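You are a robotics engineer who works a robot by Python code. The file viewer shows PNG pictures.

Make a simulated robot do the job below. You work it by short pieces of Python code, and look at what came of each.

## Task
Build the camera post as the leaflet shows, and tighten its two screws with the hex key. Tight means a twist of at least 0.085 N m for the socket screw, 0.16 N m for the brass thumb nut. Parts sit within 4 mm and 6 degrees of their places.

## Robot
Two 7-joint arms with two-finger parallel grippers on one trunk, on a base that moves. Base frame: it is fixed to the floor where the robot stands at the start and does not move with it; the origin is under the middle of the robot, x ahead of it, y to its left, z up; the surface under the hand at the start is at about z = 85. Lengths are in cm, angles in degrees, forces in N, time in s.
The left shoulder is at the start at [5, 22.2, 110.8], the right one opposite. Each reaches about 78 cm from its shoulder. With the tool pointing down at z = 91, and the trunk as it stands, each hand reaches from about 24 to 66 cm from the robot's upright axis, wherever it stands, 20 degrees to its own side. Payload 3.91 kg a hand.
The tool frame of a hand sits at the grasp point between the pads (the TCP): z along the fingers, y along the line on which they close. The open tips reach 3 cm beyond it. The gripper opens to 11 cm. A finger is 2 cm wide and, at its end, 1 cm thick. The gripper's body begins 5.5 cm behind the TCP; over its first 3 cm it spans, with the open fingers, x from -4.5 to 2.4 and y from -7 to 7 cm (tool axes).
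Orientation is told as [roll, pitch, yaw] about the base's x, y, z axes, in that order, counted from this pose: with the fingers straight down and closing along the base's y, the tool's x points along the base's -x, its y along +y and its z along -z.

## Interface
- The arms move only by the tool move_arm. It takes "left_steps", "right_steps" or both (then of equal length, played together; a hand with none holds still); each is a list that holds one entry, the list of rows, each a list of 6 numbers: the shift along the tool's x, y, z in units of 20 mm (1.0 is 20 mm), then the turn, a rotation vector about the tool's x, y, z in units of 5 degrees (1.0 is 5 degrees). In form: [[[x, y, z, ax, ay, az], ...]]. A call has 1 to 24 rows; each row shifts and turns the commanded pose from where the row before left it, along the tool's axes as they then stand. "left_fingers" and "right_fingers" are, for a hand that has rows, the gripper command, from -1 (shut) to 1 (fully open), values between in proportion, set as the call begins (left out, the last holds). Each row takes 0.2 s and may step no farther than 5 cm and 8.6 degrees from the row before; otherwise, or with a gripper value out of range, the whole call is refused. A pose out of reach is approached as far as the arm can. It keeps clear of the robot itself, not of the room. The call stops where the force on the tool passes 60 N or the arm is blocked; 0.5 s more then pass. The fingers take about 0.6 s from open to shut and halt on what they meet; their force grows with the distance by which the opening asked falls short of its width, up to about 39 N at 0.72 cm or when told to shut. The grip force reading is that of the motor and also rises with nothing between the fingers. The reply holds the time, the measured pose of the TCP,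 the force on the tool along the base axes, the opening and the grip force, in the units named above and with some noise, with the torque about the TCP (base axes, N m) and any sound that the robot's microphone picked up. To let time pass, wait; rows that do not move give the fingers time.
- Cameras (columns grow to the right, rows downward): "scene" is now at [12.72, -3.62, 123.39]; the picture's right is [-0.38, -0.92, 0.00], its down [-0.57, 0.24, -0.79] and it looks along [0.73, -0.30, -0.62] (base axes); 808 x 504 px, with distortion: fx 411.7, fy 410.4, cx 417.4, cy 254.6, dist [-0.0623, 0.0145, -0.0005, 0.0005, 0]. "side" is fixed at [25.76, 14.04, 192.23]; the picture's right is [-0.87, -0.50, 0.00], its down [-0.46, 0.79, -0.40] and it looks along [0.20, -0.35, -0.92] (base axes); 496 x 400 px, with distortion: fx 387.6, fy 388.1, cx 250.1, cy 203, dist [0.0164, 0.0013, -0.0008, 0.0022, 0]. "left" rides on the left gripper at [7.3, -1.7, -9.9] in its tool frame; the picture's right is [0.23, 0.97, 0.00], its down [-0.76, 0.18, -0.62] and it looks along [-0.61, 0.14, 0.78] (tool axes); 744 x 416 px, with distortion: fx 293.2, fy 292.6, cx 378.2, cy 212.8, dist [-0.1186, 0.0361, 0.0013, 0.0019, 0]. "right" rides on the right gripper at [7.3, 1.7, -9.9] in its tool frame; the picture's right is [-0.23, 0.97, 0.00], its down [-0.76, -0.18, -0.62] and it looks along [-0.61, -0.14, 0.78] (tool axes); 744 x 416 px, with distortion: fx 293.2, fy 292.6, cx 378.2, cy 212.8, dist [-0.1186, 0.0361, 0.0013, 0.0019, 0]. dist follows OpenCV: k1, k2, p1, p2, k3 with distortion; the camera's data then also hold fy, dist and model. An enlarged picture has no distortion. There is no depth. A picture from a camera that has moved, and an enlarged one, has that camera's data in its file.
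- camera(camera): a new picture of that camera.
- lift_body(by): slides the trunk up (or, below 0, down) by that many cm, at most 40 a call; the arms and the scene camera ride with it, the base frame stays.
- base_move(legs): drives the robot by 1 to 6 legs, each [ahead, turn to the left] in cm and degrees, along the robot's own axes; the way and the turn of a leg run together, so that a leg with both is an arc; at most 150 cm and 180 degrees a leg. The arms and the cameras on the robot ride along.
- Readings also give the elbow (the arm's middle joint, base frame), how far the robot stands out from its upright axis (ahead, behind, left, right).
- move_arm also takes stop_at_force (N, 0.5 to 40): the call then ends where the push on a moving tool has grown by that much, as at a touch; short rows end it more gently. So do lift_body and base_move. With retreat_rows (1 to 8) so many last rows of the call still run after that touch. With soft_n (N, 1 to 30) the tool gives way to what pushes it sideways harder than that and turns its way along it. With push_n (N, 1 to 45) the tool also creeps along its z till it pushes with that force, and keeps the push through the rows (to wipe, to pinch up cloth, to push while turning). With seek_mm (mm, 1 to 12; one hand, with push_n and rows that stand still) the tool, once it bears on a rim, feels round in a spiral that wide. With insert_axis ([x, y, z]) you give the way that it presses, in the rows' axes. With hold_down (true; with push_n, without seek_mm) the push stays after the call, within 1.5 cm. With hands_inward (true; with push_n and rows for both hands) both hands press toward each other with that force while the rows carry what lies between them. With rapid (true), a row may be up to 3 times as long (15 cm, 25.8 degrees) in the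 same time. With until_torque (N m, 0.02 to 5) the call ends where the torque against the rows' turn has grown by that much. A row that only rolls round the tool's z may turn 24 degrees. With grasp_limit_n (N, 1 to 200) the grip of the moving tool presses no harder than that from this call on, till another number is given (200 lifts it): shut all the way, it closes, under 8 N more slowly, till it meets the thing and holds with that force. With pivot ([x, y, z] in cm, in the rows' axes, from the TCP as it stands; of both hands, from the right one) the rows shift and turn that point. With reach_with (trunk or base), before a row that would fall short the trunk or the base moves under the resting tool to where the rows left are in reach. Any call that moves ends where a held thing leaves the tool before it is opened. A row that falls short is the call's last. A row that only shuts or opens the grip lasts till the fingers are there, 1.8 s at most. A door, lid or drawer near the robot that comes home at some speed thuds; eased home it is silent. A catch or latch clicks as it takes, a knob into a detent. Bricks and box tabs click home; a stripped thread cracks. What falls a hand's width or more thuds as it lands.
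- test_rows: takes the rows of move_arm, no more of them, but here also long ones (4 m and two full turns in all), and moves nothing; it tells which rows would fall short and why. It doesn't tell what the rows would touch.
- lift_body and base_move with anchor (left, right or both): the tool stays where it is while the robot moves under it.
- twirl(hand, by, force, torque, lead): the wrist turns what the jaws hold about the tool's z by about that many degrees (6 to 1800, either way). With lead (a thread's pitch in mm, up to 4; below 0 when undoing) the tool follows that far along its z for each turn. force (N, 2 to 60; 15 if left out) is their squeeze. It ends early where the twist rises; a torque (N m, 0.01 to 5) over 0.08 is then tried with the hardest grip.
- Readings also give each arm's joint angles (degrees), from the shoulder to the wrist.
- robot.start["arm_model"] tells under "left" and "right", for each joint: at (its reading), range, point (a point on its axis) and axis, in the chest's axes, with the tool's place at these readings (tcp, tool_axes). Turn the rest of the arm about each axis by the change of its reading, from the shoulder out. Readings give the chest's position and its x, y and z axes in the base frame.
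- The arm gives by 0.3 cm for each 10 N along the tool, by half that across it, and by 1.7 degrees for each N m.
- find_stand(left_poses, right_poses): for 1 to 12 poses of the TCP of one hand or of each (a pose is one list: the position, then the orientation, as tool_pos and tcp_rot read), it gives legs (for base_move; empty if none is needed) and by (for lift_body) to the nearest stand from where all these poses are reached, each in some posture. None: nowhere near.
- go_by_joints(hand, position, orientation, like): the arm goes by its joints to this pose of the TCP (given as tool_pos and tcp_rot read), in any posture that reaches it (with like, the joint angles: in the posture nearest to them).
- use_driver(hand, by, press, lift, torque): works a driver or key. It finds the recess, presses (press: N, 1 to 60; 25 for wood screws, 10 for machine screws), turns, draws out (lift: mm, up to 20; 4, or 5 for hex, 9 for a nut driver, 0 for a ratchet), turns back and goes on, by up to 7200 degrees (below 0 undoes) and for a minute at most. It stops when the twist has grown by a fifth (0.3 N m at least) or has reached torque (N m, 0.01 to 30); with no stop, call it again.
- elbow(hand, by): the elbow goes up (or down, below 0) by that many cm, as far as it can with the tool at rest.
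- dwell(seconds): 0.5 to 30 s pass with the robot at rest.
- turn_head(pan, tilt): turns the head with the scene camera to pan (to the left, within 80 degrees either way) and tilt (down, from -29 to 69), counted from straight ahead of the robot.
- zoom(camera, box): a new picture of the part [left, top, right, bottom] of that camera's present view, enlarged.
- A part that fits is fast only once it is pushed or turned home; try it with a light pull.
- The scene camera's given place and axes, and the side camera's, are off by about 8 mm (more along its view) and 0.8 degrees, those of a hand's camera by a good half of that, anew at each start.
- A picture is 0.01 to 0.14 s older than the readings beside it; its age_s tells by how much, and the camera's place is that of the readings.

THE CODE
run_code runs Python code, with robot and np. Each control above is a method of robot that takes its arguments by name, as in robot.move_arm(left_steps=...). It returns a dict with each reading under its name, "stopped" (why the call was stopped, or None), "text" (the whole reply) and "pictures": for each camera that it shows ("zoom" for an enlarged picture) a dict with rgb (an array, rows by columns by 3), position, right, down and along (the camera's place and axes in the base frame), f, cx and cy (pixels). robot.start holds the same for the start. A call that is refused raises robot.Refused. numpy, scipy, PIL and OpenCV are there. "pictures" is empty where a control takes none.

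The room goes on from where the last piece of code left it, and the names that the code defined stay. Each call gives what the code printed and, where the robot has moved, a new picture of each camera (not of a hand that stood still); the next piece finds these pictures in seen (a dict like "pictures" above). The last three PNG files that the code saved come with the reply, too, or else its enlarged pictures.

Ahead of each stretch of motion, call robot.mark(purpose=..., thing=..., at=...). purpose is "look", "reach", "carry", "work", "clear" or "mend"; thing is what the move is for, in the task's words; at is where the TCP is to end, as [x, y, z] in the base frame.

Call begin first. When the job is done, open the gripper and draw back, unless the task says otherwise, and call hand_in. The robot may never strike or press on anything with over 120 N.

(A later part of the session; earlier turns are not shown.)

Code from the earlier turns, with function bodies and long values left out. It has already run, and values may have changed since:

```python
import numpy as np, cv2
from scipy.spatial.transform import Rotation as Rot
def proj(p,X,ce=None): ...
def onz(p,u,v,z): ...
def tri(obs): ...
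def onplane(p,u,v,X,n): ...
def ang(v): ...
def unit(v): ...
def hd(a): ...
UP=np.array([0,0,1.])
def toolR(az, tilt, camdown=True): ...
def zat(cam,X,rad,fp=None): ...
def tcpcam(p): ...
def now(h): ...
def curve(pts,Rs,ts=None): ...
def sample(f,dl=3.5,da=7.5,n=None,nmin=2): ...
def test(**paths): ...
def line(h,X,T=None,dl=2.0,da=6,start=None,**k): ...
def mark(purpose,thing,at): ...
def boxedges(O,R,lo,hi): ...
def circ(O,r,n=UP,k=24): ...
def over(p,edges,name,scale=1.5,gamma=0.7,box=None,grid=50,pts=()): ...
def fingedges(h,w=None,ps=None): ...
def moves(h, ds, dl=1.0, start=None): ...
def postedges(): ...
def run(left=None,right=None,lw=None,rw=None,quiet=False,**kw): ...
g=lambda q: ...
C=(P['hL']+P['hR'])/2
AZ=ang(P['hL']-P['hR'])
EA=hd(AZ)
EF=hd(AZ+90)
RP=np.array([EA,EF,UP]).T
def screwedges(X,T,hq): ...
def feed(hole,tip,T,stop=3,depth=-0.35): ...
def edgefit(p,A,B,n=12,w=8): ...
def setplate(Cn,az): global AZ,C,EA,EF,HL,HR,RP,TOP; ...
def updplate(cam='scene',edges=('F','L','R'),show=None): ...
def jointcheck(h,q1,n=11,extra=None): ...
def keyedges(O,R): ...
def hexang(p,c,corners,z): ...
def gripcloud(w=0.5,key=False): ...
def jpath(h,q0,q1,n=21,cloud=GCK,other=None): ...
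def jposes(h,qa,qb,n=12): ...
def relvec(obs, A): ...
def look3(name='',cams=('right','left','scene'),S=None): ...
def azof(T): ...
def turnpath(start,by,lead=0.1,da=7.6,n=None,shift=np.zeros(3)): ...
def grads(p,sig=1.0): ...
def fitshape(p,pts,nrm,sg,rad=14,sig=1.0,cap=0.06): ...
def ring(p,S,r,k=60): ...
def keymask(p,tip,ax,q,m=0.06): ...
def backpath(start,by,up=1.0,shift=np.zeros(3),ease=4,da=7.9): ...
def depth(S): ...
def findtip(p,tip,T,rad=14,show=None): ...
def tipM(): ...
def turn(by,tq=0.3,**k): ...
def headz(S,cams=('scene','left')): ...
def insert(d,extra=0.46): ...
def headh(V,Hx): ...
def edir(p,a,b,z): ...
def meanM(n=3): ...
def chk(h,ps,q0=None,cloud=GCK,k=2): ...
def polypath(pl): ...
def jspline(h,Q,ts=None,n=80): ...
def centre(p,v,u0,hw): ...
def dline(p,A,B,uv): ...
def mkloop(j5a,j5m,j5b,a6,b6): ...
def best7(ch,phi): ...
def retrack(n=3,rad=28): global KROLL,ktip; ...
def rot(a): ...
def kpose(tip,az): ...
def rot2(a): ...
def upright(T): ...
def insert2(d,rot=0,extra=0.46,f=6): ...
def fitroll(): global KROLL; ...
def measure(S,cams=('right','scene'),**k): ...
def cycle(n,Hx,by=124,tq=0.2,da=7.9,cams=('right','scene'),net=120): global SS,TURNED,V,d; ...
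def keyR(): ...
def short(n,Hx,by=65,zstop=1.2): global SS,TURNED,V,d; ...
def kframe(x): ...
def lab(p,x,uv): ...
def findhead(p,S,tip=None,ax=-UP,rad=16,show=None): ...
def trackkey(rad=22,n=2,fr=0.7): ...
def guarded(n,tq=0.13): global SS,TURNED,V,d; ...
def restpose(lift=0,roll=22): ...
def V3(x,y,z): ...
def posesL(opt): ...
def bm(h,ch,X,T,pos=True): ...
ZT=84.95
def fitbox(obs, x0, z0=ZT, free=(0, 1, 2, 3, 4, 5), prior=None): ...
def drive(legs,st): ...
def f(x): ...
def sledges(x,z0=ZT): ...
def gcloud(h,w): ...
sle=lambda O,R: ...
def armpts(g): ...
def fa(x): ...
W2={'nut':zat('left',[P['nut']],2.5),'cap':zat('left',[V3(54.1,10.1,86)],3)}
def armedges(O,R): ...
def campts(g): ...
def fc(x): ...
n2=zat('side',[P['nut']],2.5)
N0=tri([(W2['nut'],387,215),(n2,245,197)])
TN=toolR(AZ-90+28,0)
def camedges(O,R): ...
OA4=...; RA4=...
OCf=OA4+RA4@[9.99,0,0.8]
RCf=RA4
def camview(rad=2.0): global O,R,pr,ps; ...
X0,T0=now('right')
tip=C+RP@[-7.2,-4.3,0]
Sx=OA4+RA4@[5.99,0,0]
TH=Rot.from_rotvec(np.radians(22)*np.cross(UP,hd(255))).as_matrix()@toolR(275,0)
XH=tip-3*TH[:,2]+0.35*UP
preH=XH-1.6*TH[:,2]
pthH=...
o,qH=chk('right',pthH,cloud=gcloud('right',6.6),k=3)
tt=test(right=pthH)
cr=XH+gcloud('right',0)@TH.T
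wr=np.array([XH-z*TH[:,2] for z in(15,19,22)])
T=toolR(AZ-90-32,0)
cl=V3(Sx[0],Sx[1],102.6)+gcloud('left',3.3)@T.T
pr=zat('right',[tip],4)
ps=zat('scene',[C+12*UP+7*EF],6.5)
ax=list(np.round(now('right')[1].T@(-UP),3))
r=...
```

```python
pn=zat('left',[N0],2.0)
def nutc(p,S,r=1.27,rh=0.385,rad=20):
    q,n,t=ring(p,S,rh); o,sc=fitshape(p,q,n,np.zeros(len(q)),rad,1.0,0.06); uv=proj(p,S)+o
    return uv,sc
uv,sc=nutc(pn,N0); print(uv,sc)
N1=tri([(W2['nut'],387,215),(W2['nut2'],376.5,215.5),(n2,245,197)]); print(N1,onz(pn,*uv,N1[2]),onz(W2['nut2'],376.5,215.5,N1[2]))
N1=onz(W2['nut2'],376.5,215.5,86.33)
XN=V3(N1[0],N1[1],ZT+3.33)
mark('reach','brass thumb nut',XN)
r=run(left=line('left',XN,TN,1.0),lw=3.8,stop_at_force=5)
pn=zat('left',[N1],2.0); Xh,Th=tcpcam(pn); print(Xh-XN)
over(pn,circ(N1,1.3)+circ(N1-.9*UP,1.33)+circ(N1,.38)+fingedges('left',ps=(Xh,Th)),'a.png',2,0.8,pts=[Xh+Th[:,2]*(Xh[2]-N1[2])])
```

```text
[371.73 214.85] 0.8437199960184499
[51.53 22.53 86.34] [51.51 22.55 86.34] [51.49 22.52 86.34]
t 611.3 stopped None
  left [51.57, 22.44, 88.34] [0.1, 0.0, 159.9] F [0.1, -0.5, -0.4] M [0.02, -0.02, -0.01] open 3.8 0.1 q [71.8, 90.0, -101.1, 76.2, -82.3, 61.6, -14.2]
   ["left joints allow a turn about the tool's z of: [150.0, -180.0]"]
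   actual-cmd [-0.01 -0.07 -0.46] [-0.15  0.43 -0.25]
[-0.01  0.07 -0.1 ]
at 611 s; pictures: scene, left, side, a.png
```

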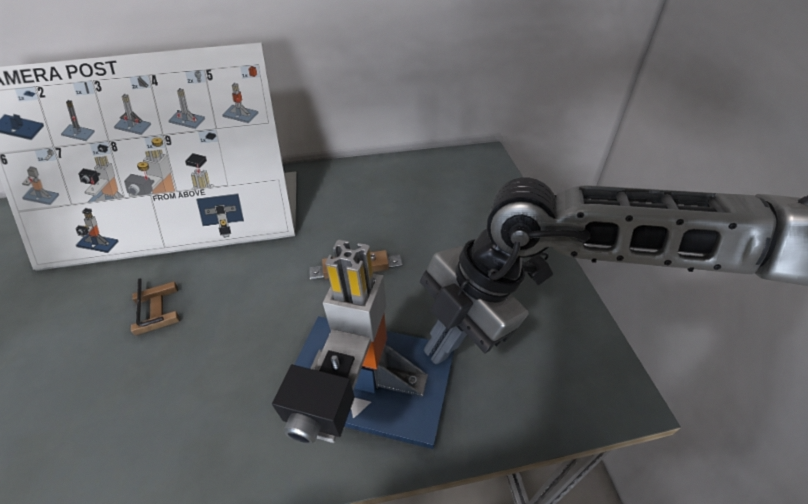

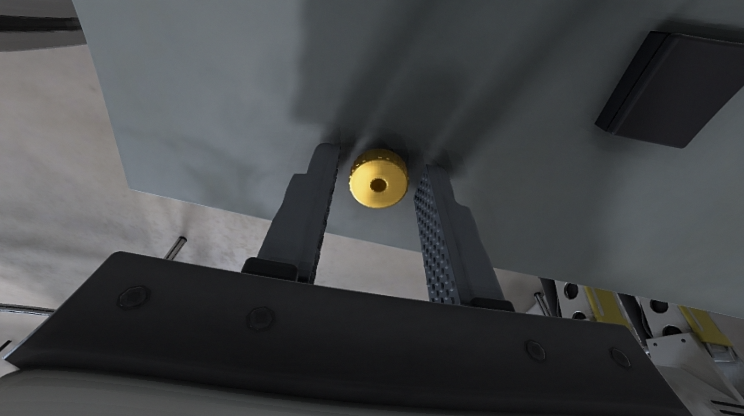

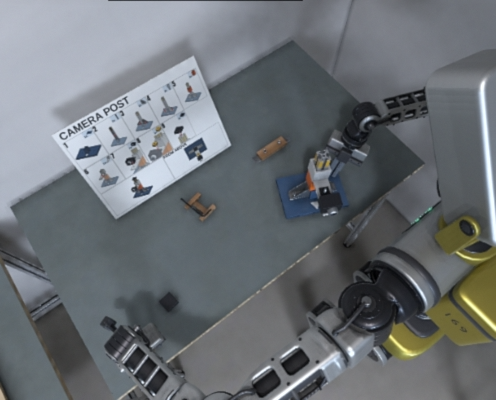

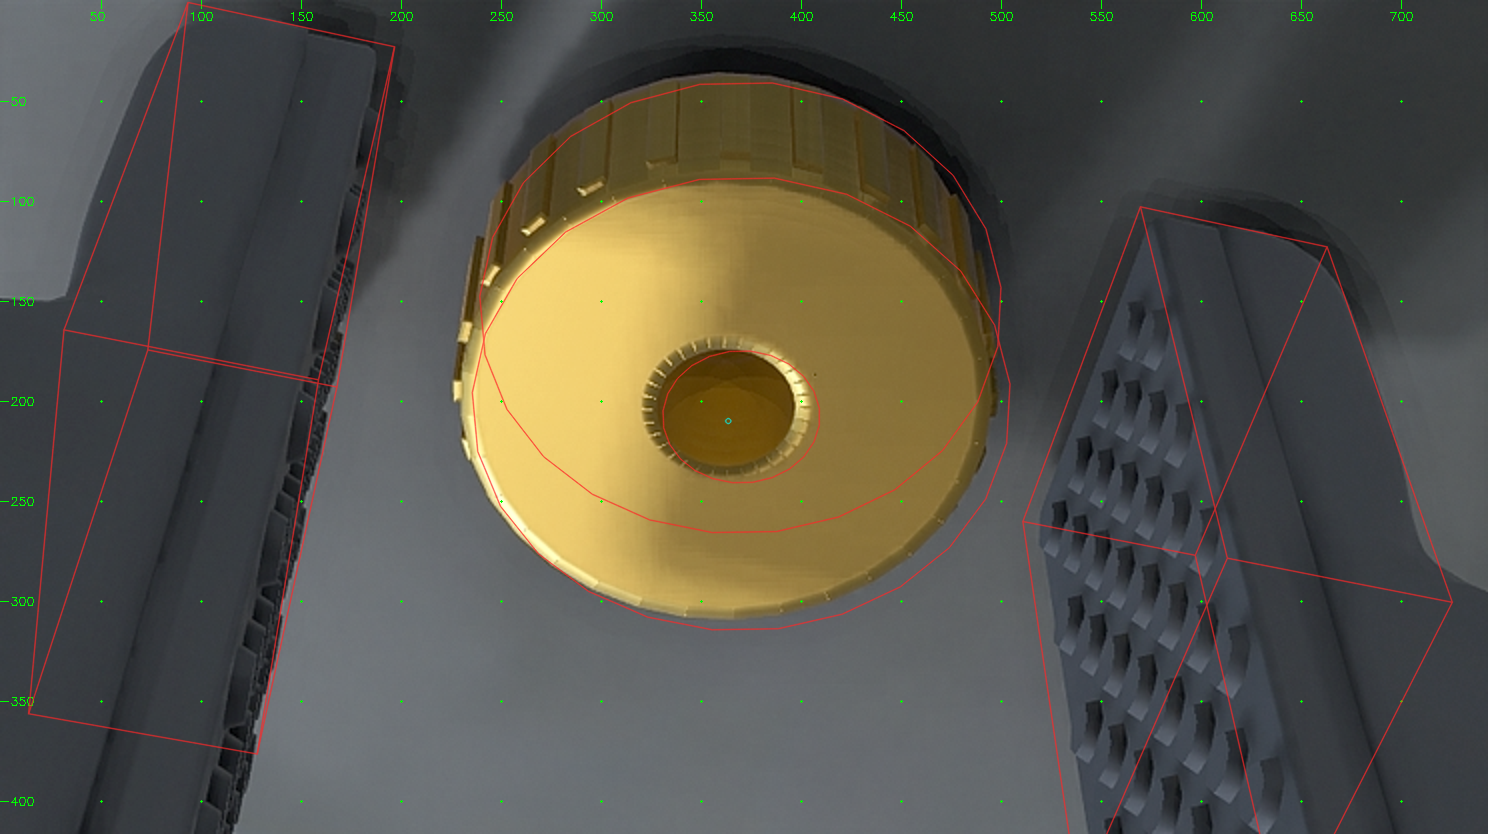

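```python
r=run(left=[[0.]*6]*4,lw=0,grasp_limit_n=18)
pn=zat('left',[N1],2.0); Xh,Th=tcpcam(pn)
def ringfit(p,S,rr,sg=0,rad=20):
    q,n,t=ring(p,S,rr); o,sc=fitshape(p,q,n,np.full(len(q),sg),rad,1.0,0.06); return proj(p,S)+o,sc
for rr in(0.34,0.36,0.38,0.40,0.42): print(rr,ringfit(pn,N1,rr))
for rr in(1.22,1.25,1.28,1.31): print(rr,ringfit(pn,N1,rr))
over(pn,circ(N1,1.3)+circ(N1-.9*UP,1.33)+circ(N1,.38)+fingedges('left',ps=(Xh,Th)),'a.png',2,0.8,pts=[Xh+Th[:,2]*(Xh[2]-N1[2])])
S=OA4+RA4@[5.99,0,2.55]
ps=zat('scene',[S],2.0); pd=zat('side',[S],2.0)
over(ps,circ(S,.2)+circ(S-1.3*UP,.36)+camedges(OCf,RCf),'b.png',2,0.7); over(pd,circ(S,.2)+circ(S-1.3*UP,.36)+camedges(OCf,RCf),'c.png',2.5,0.7)
```

```text
t 613.1 stopped None
  left [51.56, 22.39, 88.39] [0.1, 0.4, 159.9] F [-0.1, 1.3, 0.5] M [-0.02, 0.01, 0.03] open 2.54 15.8 q [71.8, 90.1, -101.0, 76.5, -82.3, 61.4, -14.2]
   ["left joints allow a turn about the tool's z of: [150.0, -180.0]"]
   actual-cmd [-0.05 -0.23 -0.42] [-0.29  0.34 -0.28]
0.34 (array([382.77, 190.42]), np.float64(0.7069449440176422))
0.36 (array([380.97, 192.82]), np.float64(0.8392105330408268))
0.38 (array([379.97, 192.02]), np.float64(0.8206889100976458))
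0.4 (array([383.17, 189.62]), np.float64(0.7790823895861664))
0.42 (array([383.77, 189.42]), np.float64(0.6338056188350578))
1.22 (array([383.37, 190.82]), np.float64(0.4875176840888848))
1.25 (array([379.77, 190.82]), np.float64(0.6746017572900377))
1.28 (array([383.17, 188.02]), np.float64(0.4977150413545498))
1.31 (array([386.57, 188.02]), np.float64(0.48359824913178845))
at 613 s; pictures: scene, left, side, a.png, b.png, c.png
```

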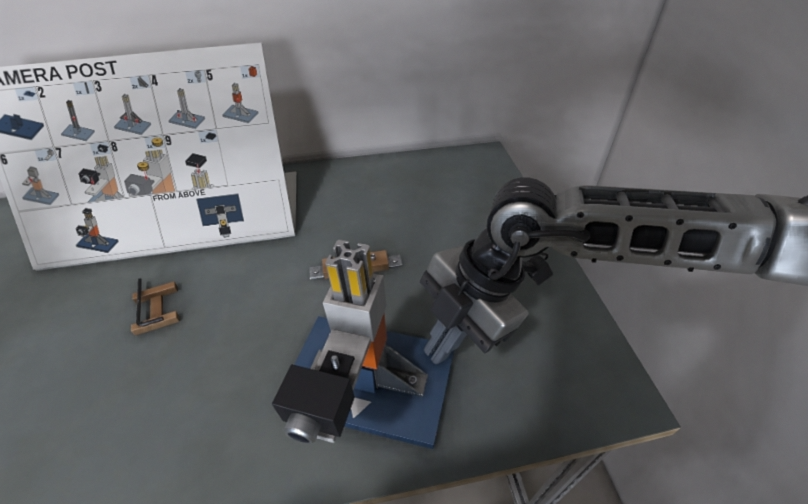

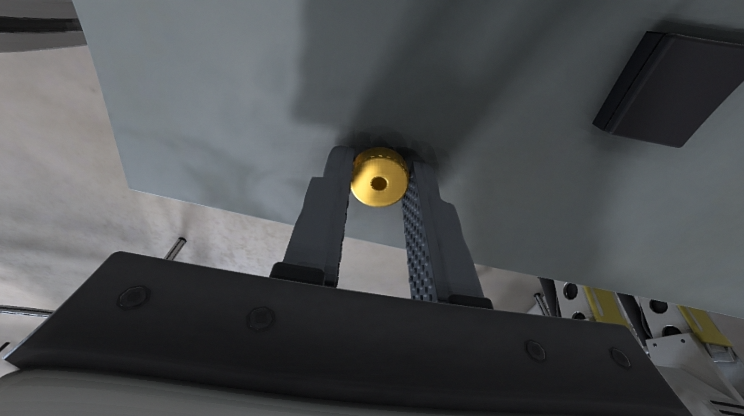

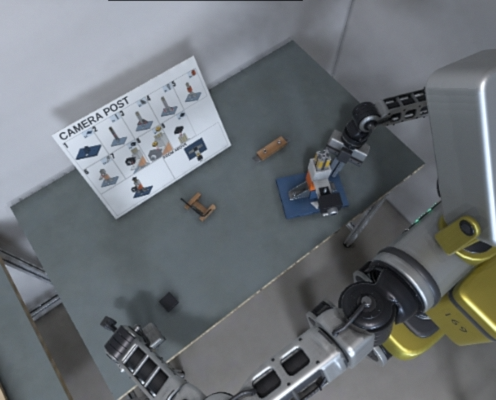

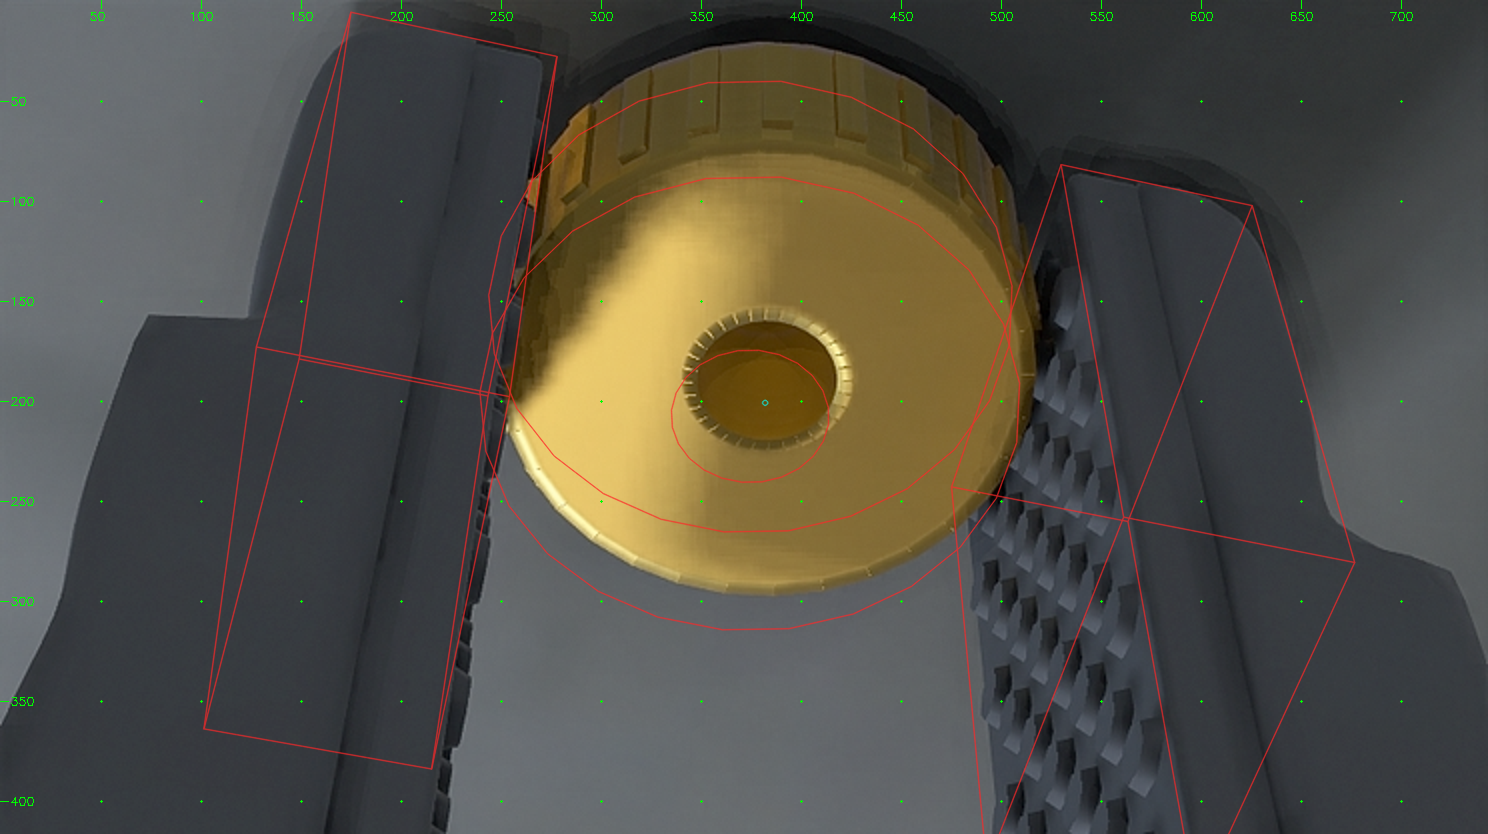

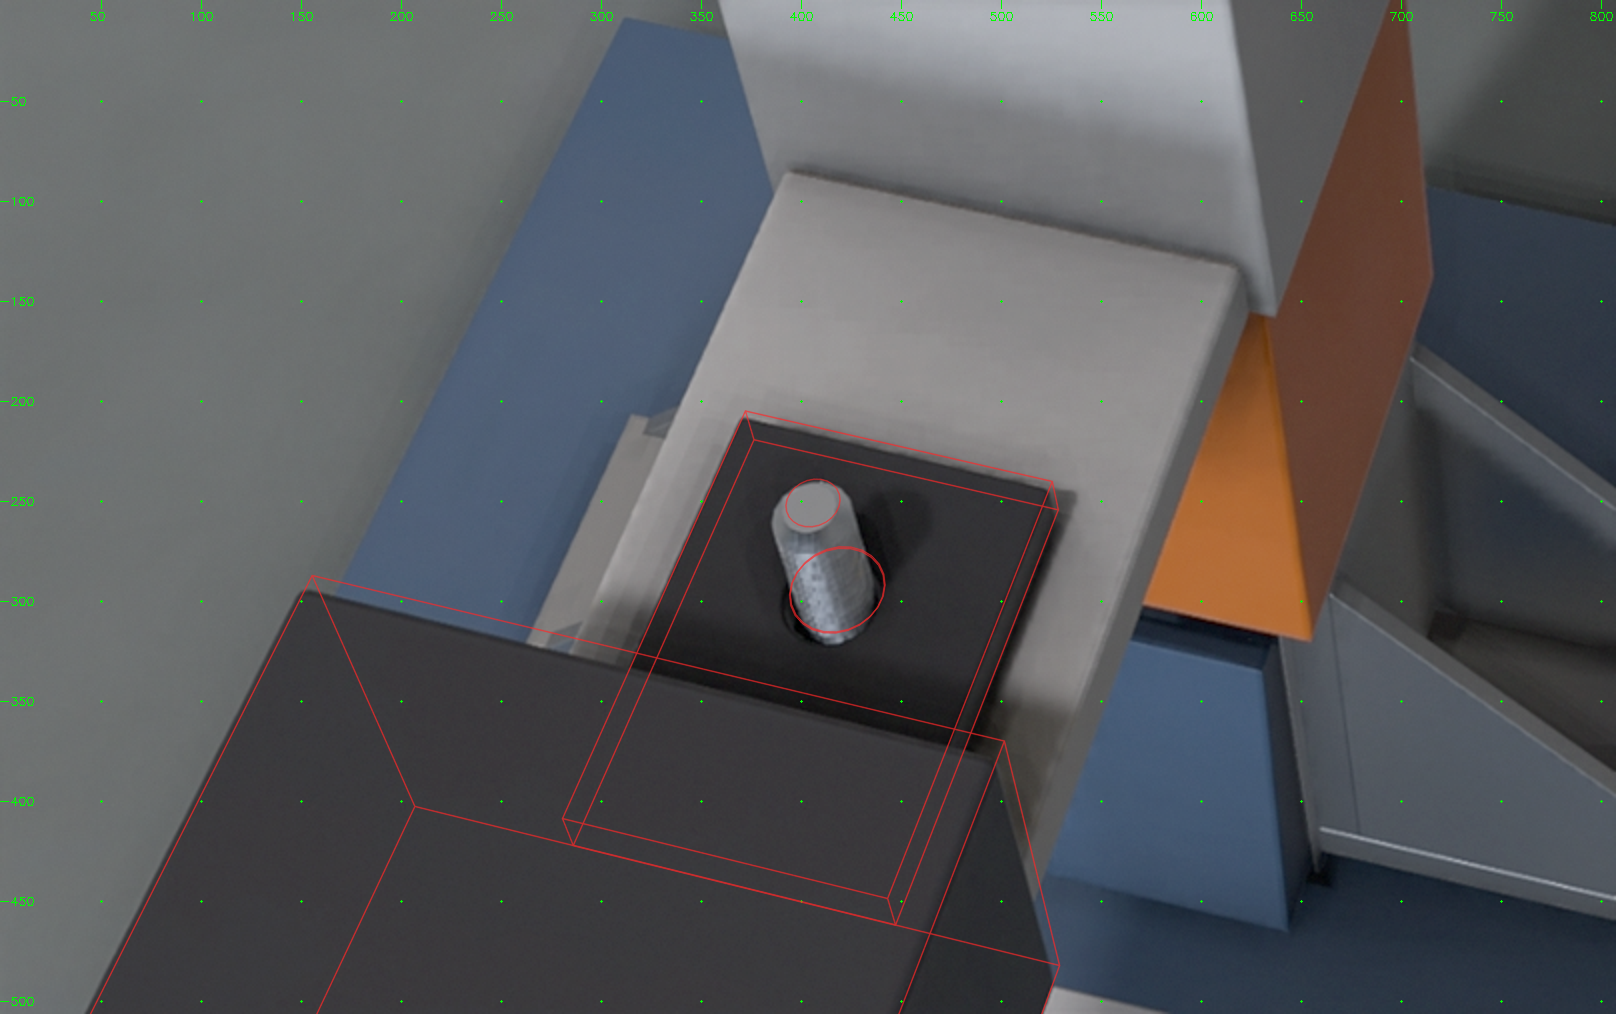

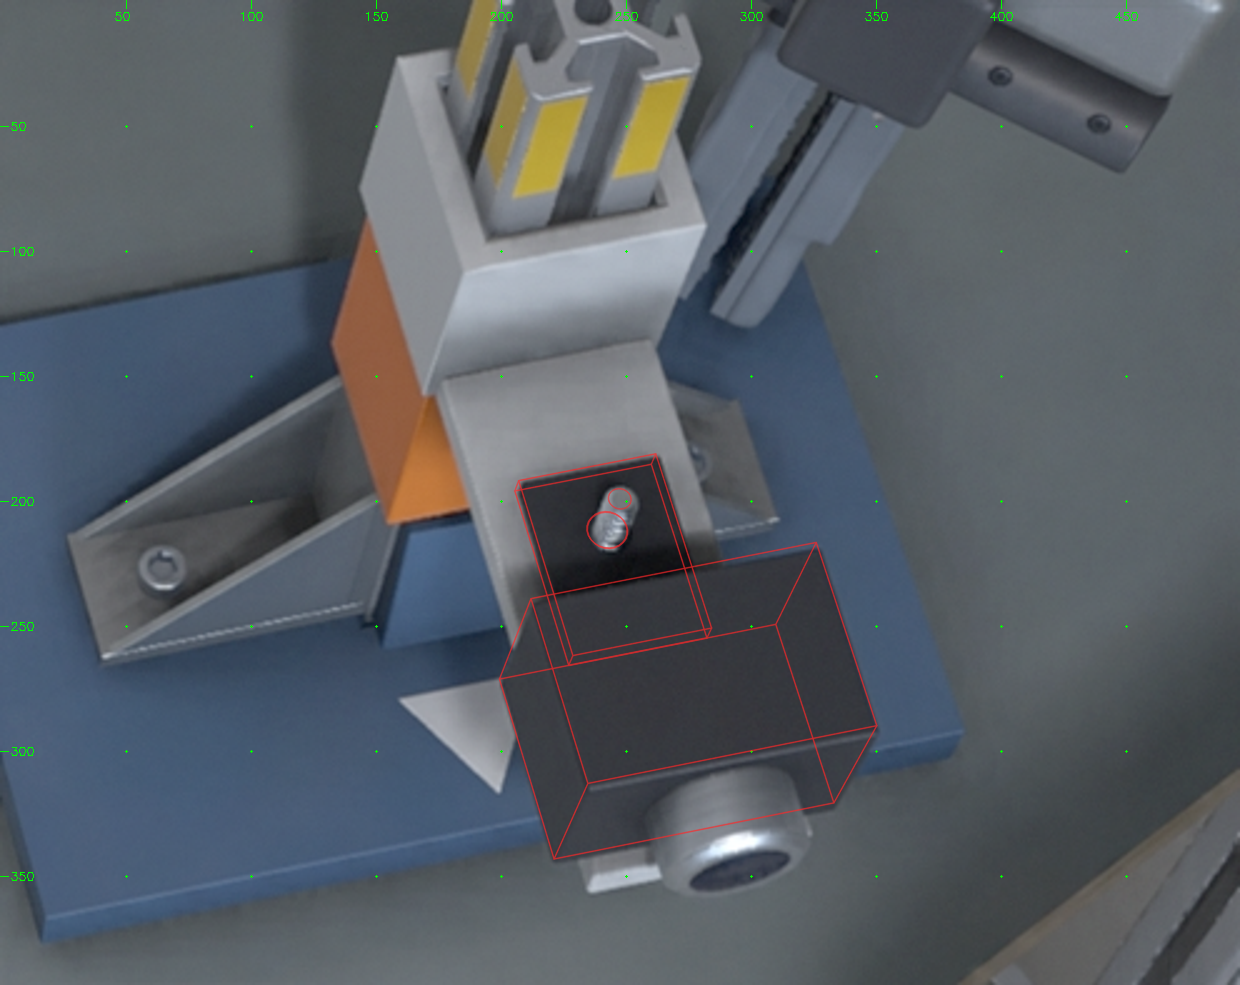

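```python
W2['stud_s']=ps; W2['stud_d']=pd; W2['nut_held']=pn
S=tri([(ps,406,253.5),(pd,247,198.5)]); print(S,(S-C)@RP, onz(ps,406,253.5,100.5))
Nh=onplane(pn,383,188.5,Xh+1.97*Th[:,2],Th[:,2]); relNt=Th.T@(Nh-Xh); print(relNt)
S=onz(ps,406,253.5,100.48); AX=unit(UP+np.tan(np.radians(0.9))*EF)
RT=Rot.from_rotvec(np.cross(UP,AX)).as_matrix()
def nutT(phi): return RT@toolR(AZ-90+phi,0)
PH=28
TNp=nutT(PH); XNp=S+(4.0+1.38)*AX-TNp@relNt; print(XNp)
X0,T0=now('left')
pthN=sample(curve([X0,X0+14*UP,V3(46,0,114),XNp+4*UP+7*EA+5*EF,XNp+2.5*UP,XNp],[T0,TNp]),3.2,7.0)
print(len(pthN)); o,q=chk('left',pthN,cloud=gcloud('left',2.6),k=2); print(o[:,0].min()); print(test(left=pthN))
for X,T in pthN[-6:]: print(np.round((X+3.4*T[:,2]-C)@RP,1))
```

```text
[ 31.06 -33.38 100.44] [ 0.02  6.01 13.99] [ 31.   -33.34 100.5 ]
[ 0.09 -0.01  1.97]
[ 30.85 -33.24 107.83]
24
   0 [  72   90 -101   77  -82   61  -14] err 0.0 tcp [52. 22. 88.] E [ 26.  23. 121.] post 54.9 fore 59.1 zmin 85.2
   2 [ 76  94 -97  83 -86  69 -11] err 0.0 tcp [51. 22. 93.] E [ 24.  24. 122.] post 54.0 fore 59.0 zmin 89.7
   4 [ 80  98 -91  93 -89  79  -3] err 0.0 tcp [50. 18. 98.] E [ 23.  25. 122.] post 50.4 fore 56.7 zmin 94.9
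   6 [ 83  99 -86 104 -90  87   7] err 0.0 tcp [ 49.  13. 102.] E [ 22.  25. 122.] post 45.4 fore 52.7 zmin 98.8
   8 [ 85  97 -82 113 -88  93  18] err 0.0 tcp [ 47.   8. 105.] E [ 23.  24. 122.] post 39.9 fore 48.2 zmin 101.8
   10 [ 87  92 -78 121 -85  97  31] err 0.0 tcp [ 45.   2. 107.] E [ 25.  24. 122.] post 34.2 fore 43.5 zmin 104.0
   12 [ 90  84 -77 127 -82 100  45] err 0.0 tcp [ 43.  -3. 109.] E [ 29.  22. 122.] post 28.5 fore 38.9 zmin 105.6
   14 [ 95  73 -79 130 -79 100  60] err 0.0 tcp [ 40.  -9. 110.] E [ 33.  18. 123.] post 22.9 fore 34.5 zmin 106.8
   16 [100  61 -83 131 -76  98  73] err 0.0 tcp [ 38. -15. 110.] E [ 37.  14. 125.] post 17.5 fore 30.3 zmin 107.5
   18 [104  47 -87 129 -75  94  84] err 0.0 tcp [ 36. -21. 111.] E [ 40.   8. 127.] post 12.2 fore 26.7 zmin 107.7
   20 [105  34 -89 124 -75  91  92] err 0.0 tcp [ 33. -27. 110.] E [ 42.   1. 128.] post 6.6 fore 23.7 zmin 107.4
   22 [103  21 -90 117 -78  88  97] err 0.0 tcp [ 31. -32. 109.] E [ 42.  -6. 128.] post 3.1 fore 20.9 zmin 105.9
   23 [102  19 -92 116 -79  87  98] err 0.0 tcp [ 31. -33. 108.] E [ 42.  -7. 128.] post 2.7 fore 19.8 zmin 104.8
2.6657626702853525
every row is in reach
[11.8 12.3 20.9]
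[ 8.9 10.9 20.8]
[ 6.1  9.5 20.5]
[ 3.3  8.1 20.1]
[ 0.6  6.6 19.1]
[-0.1  6.2 18. ]
at 613 s; pictures: scene, side
```

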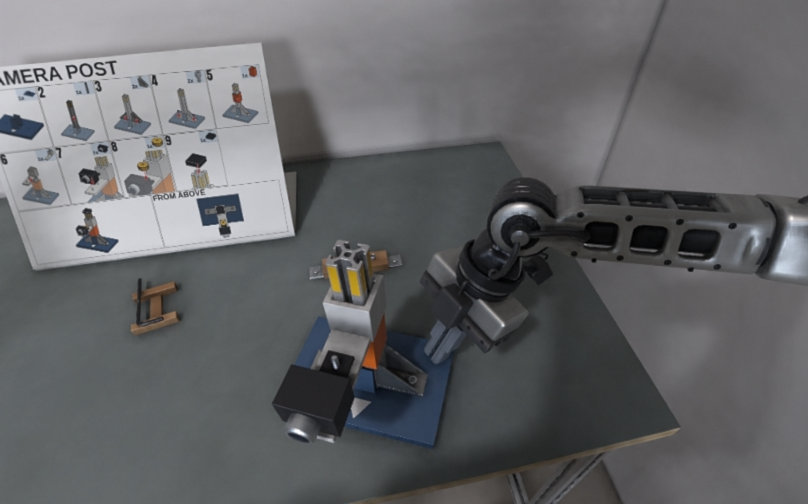

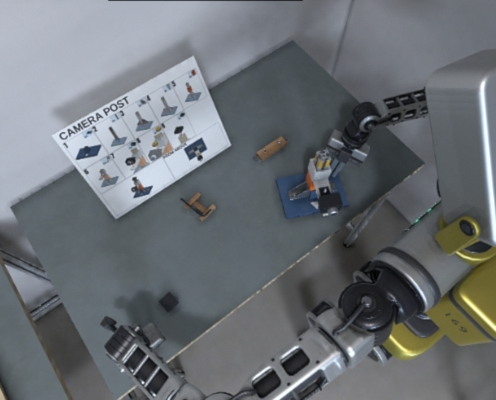

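```python
mark('carry','brass thumb nut',XNp-4.1*AX)
r=run(left=pthN); print([l for l in r['text'].split('\n') if l.startswith('right_wrist') or 'press' in l or l.startswith('right_tool_pos') or l.startswith('chest pos')])
def nutedges(X,T):
    N=X+T@relNt; n=-T[:,2]
    return circ(N,1.27,n)+circ(N,.4,n)+circ(N-.95*n,1.3,n)
def nutview(rad=3.0):
    global pn,ps,Xh,Th
    pn=zat('left',[S,S+2*AX],rad); Xh,Th=tcpcam(pn); ps=zat('scene',[S,S+2*AX],rad)
    print('nut bottom-stud',(Xh+Th@(relNt+[0,0,1.38])-S)@RP,np.degrees(Rot.from_matrix(Th@TNp.T).as_rotvec())@RP)
    e=nutedges(Xh,Th)+circ(S,.2)+camedges(OCf,RCf)
    over(pn,e+postedges(),'a.png',2,0.7); over(ps,e,'b.png',2,0.7)
nutview()
```

```text
t 618.2 stopped None
  left [30.83, -33.29, 107.93] [0.5, 0.6, 160.0] F [0.4, -0.4, -0.4] M [-0.02, -0.02, -0.03] open 2.54 15.3 q [94.7, 19.2, -83.3, 116.1, -83.1, 95.0, 99.0]
   ["left joints allow a turn about the tool's z of: [270.0, -70.0]"]
   actual-cmd [-0.1   0.16  0.08] [-0.24  0.51 -0.19]
['right_tool_pos: [32.18, -47.05, 89.79]', 'right_wrist_force: [-3.0, -1.6, 12.2]', 'right_still pressing with: 12', 'chest position: [0.59, -22.62, 121.44]']
nut bottom-stud [-0.04  0.1   4.04] [0.05 0.18 0.09]
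at 618 s; pictures: scene, left, side, a.png, b.png
```

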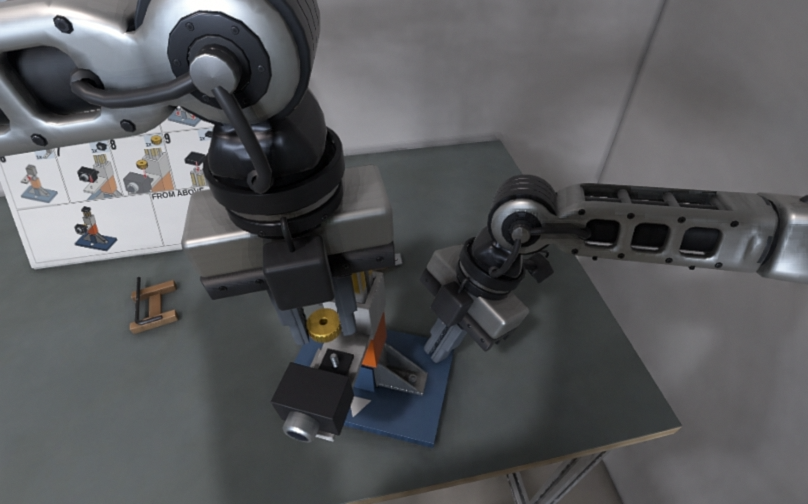

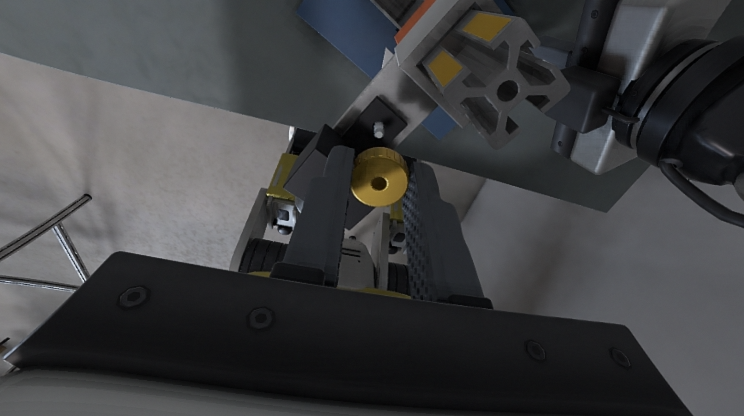

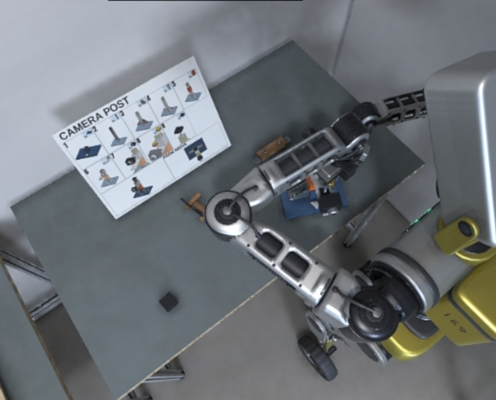

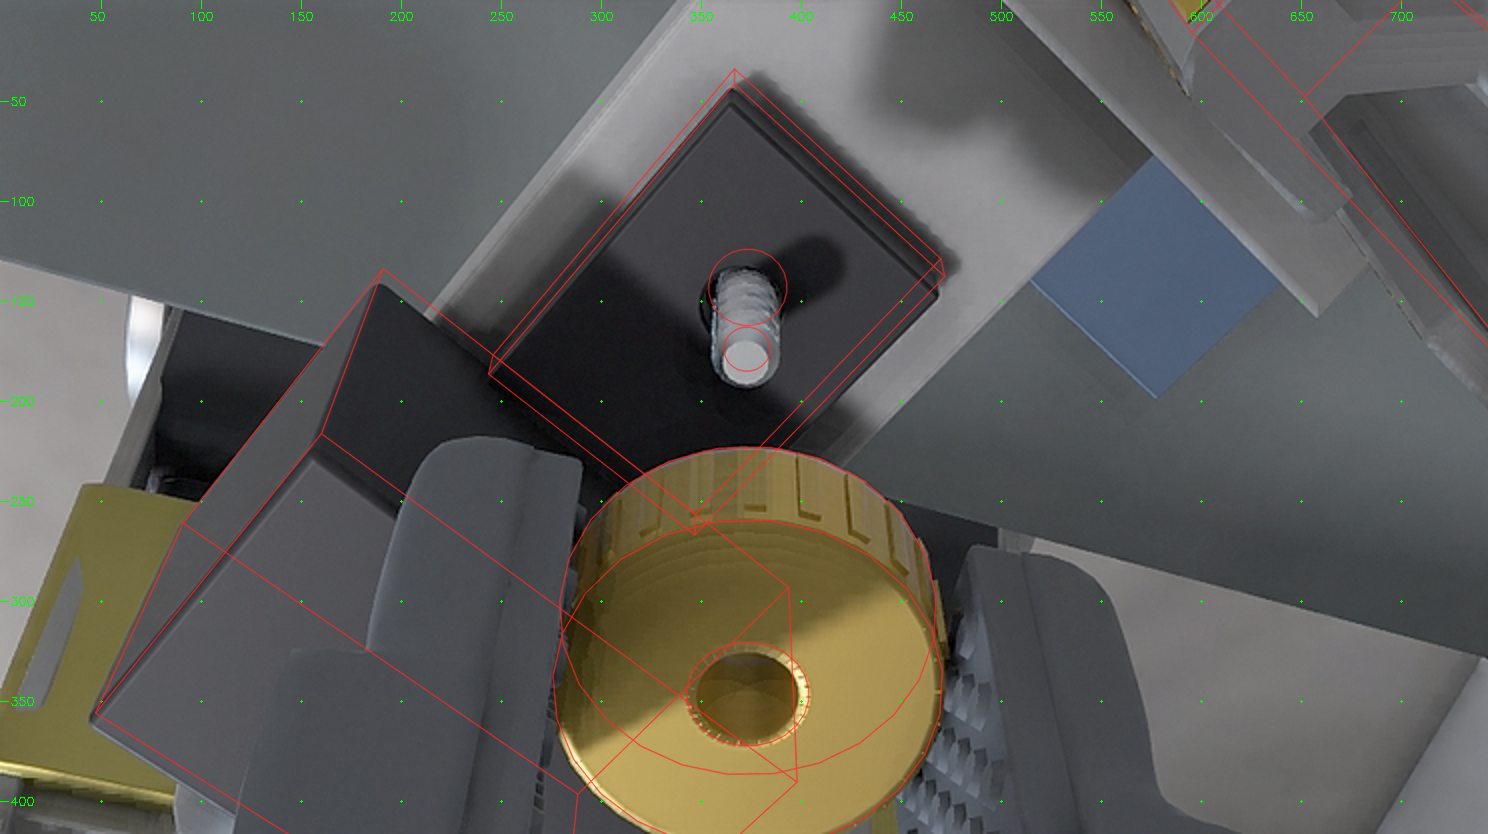

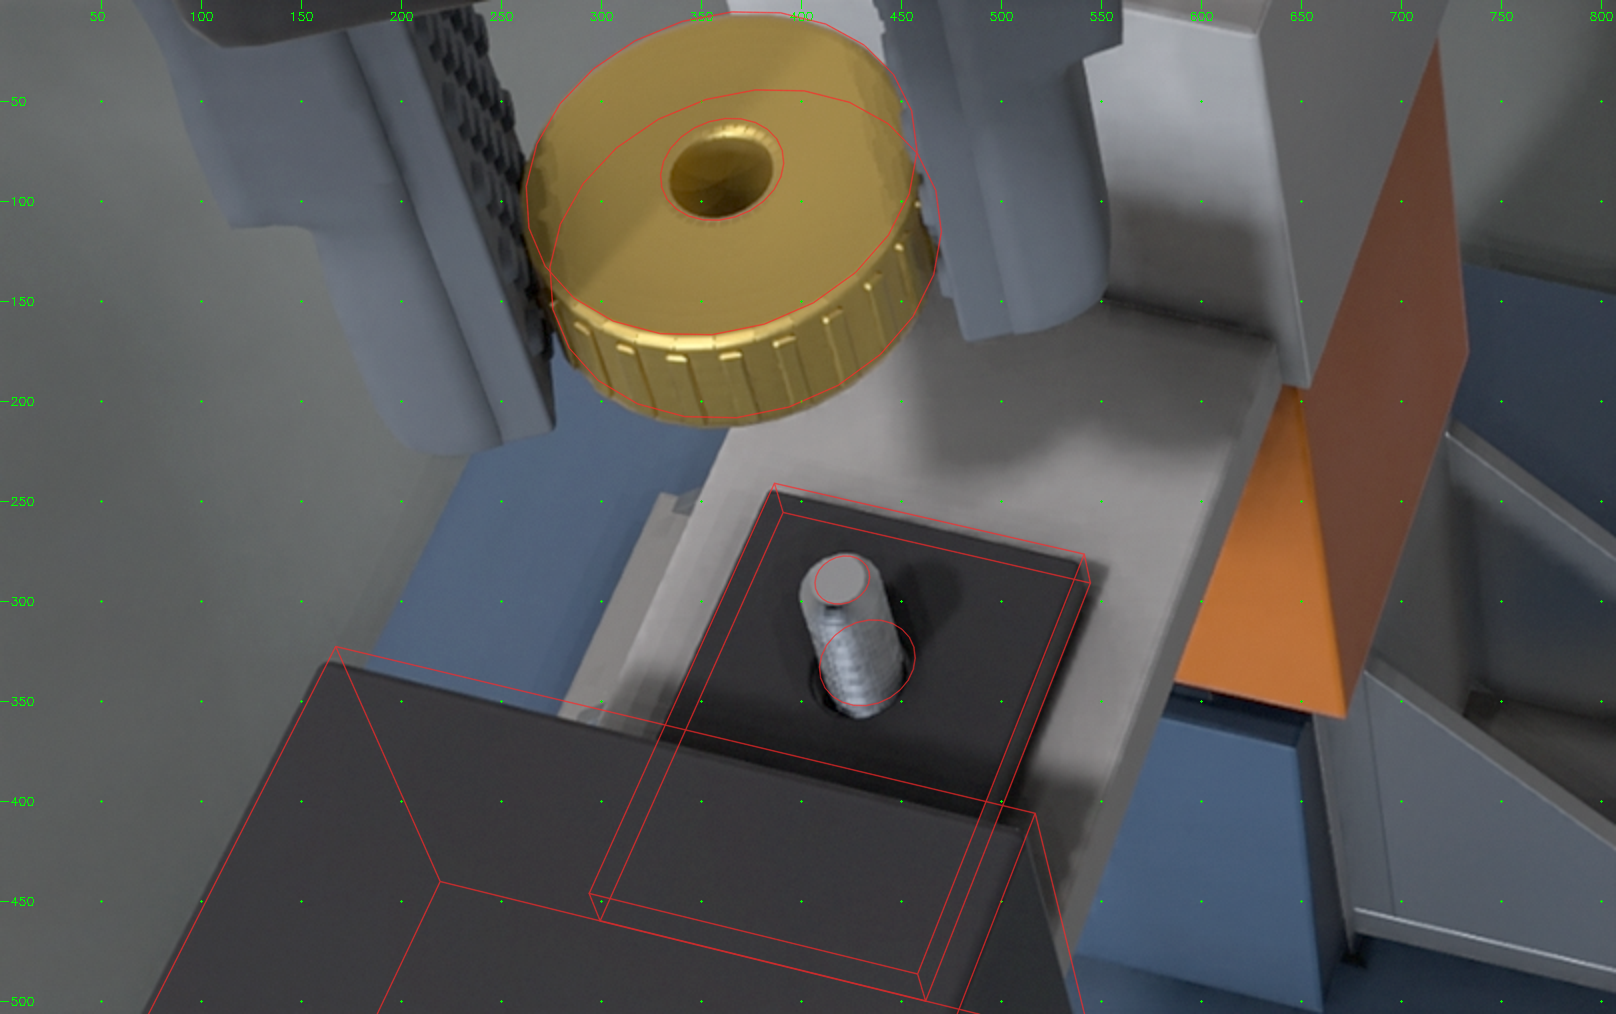

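```python
Sa=tri([(pn,372,180),(ps,419.5,289)]); Na=tri([(pn,373,347),(ps,360,86.5)])
print(Sa,Na,(Na-Sa)@RP,(Na-Sa-AX*((Na-Sa)@AX))@RP, Th.T@(Na-Xh))
print(relvec([(pn,(372,180),(373,347)),(ps,(419.5,289),(360,86.5))],Sa))
Ta=tri([(pn,468,147),(ps,541,281)]); Tb=tri([(pn,365,52),(ps,385.5,244.5)]); print((Ta-Sa)@RP,(Tb-Sa)@RP)
W2['hov']=(pn,ps)
```

```text
[ 30.96 -33.32 100.6 ] [ 30.89 -33.27 105.88] [-0.01  0.08  5.28] [-0.01  0.   -0.  ] [ 0.07 -0.02  2.  ]
rel (EA,EF,up) [-0.01  0.08  5.28] res [-0.4 -0.   0.4 -0.1]
[-0.07  0.05  5.28]
[-1.29 -1.23 -1.3 ] [ 1.25 -1.26 -1.27]
at 618 s; pictures: none, as the robot has not moved
```

```python
S=Sa.copy(); relNt=Th.T@(Na-Xh)
r=run(left=moves('left',[-2.8*AX],0.7)+moves('left',[-0.8*AX],0.3,start=(now('left')[0]*0+0,Th))[:0],stop_at_force=3) if False else None
X,T=now('left'); pa=moves('left',[-2.7*AX],0.7,start=(X,T)); pa+=moves('left',[-0.9*AX],0.3,start=pa[-1])[1:]
r=run(left=pa,stop_at_force=3)
nutview(2.5)
```

```text
t 620.4 stopped None
  left [30.89, -33.15, 104.36] [0.5, 0.6, 160.0] F [-0.1, -0.1, -0.1] M [0.0, -0.03, 0.04] open 2.54 15.1 q [91.0, 19.4, -87.1, 117.3, -88.3, 92.1, 99.4]
   ["left joints allow a turn about the tool's z of: [270.0, -70.0]"]
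   actual-cmd [-0.22  0.27  0.07] [-0.27  0.47 -0.26]
nut bottom-stud [-0.1   0.13  0.29] [0.02 0.13 0.02]
at 620 s; pictures: scene, left, side, a.png, b.png
```

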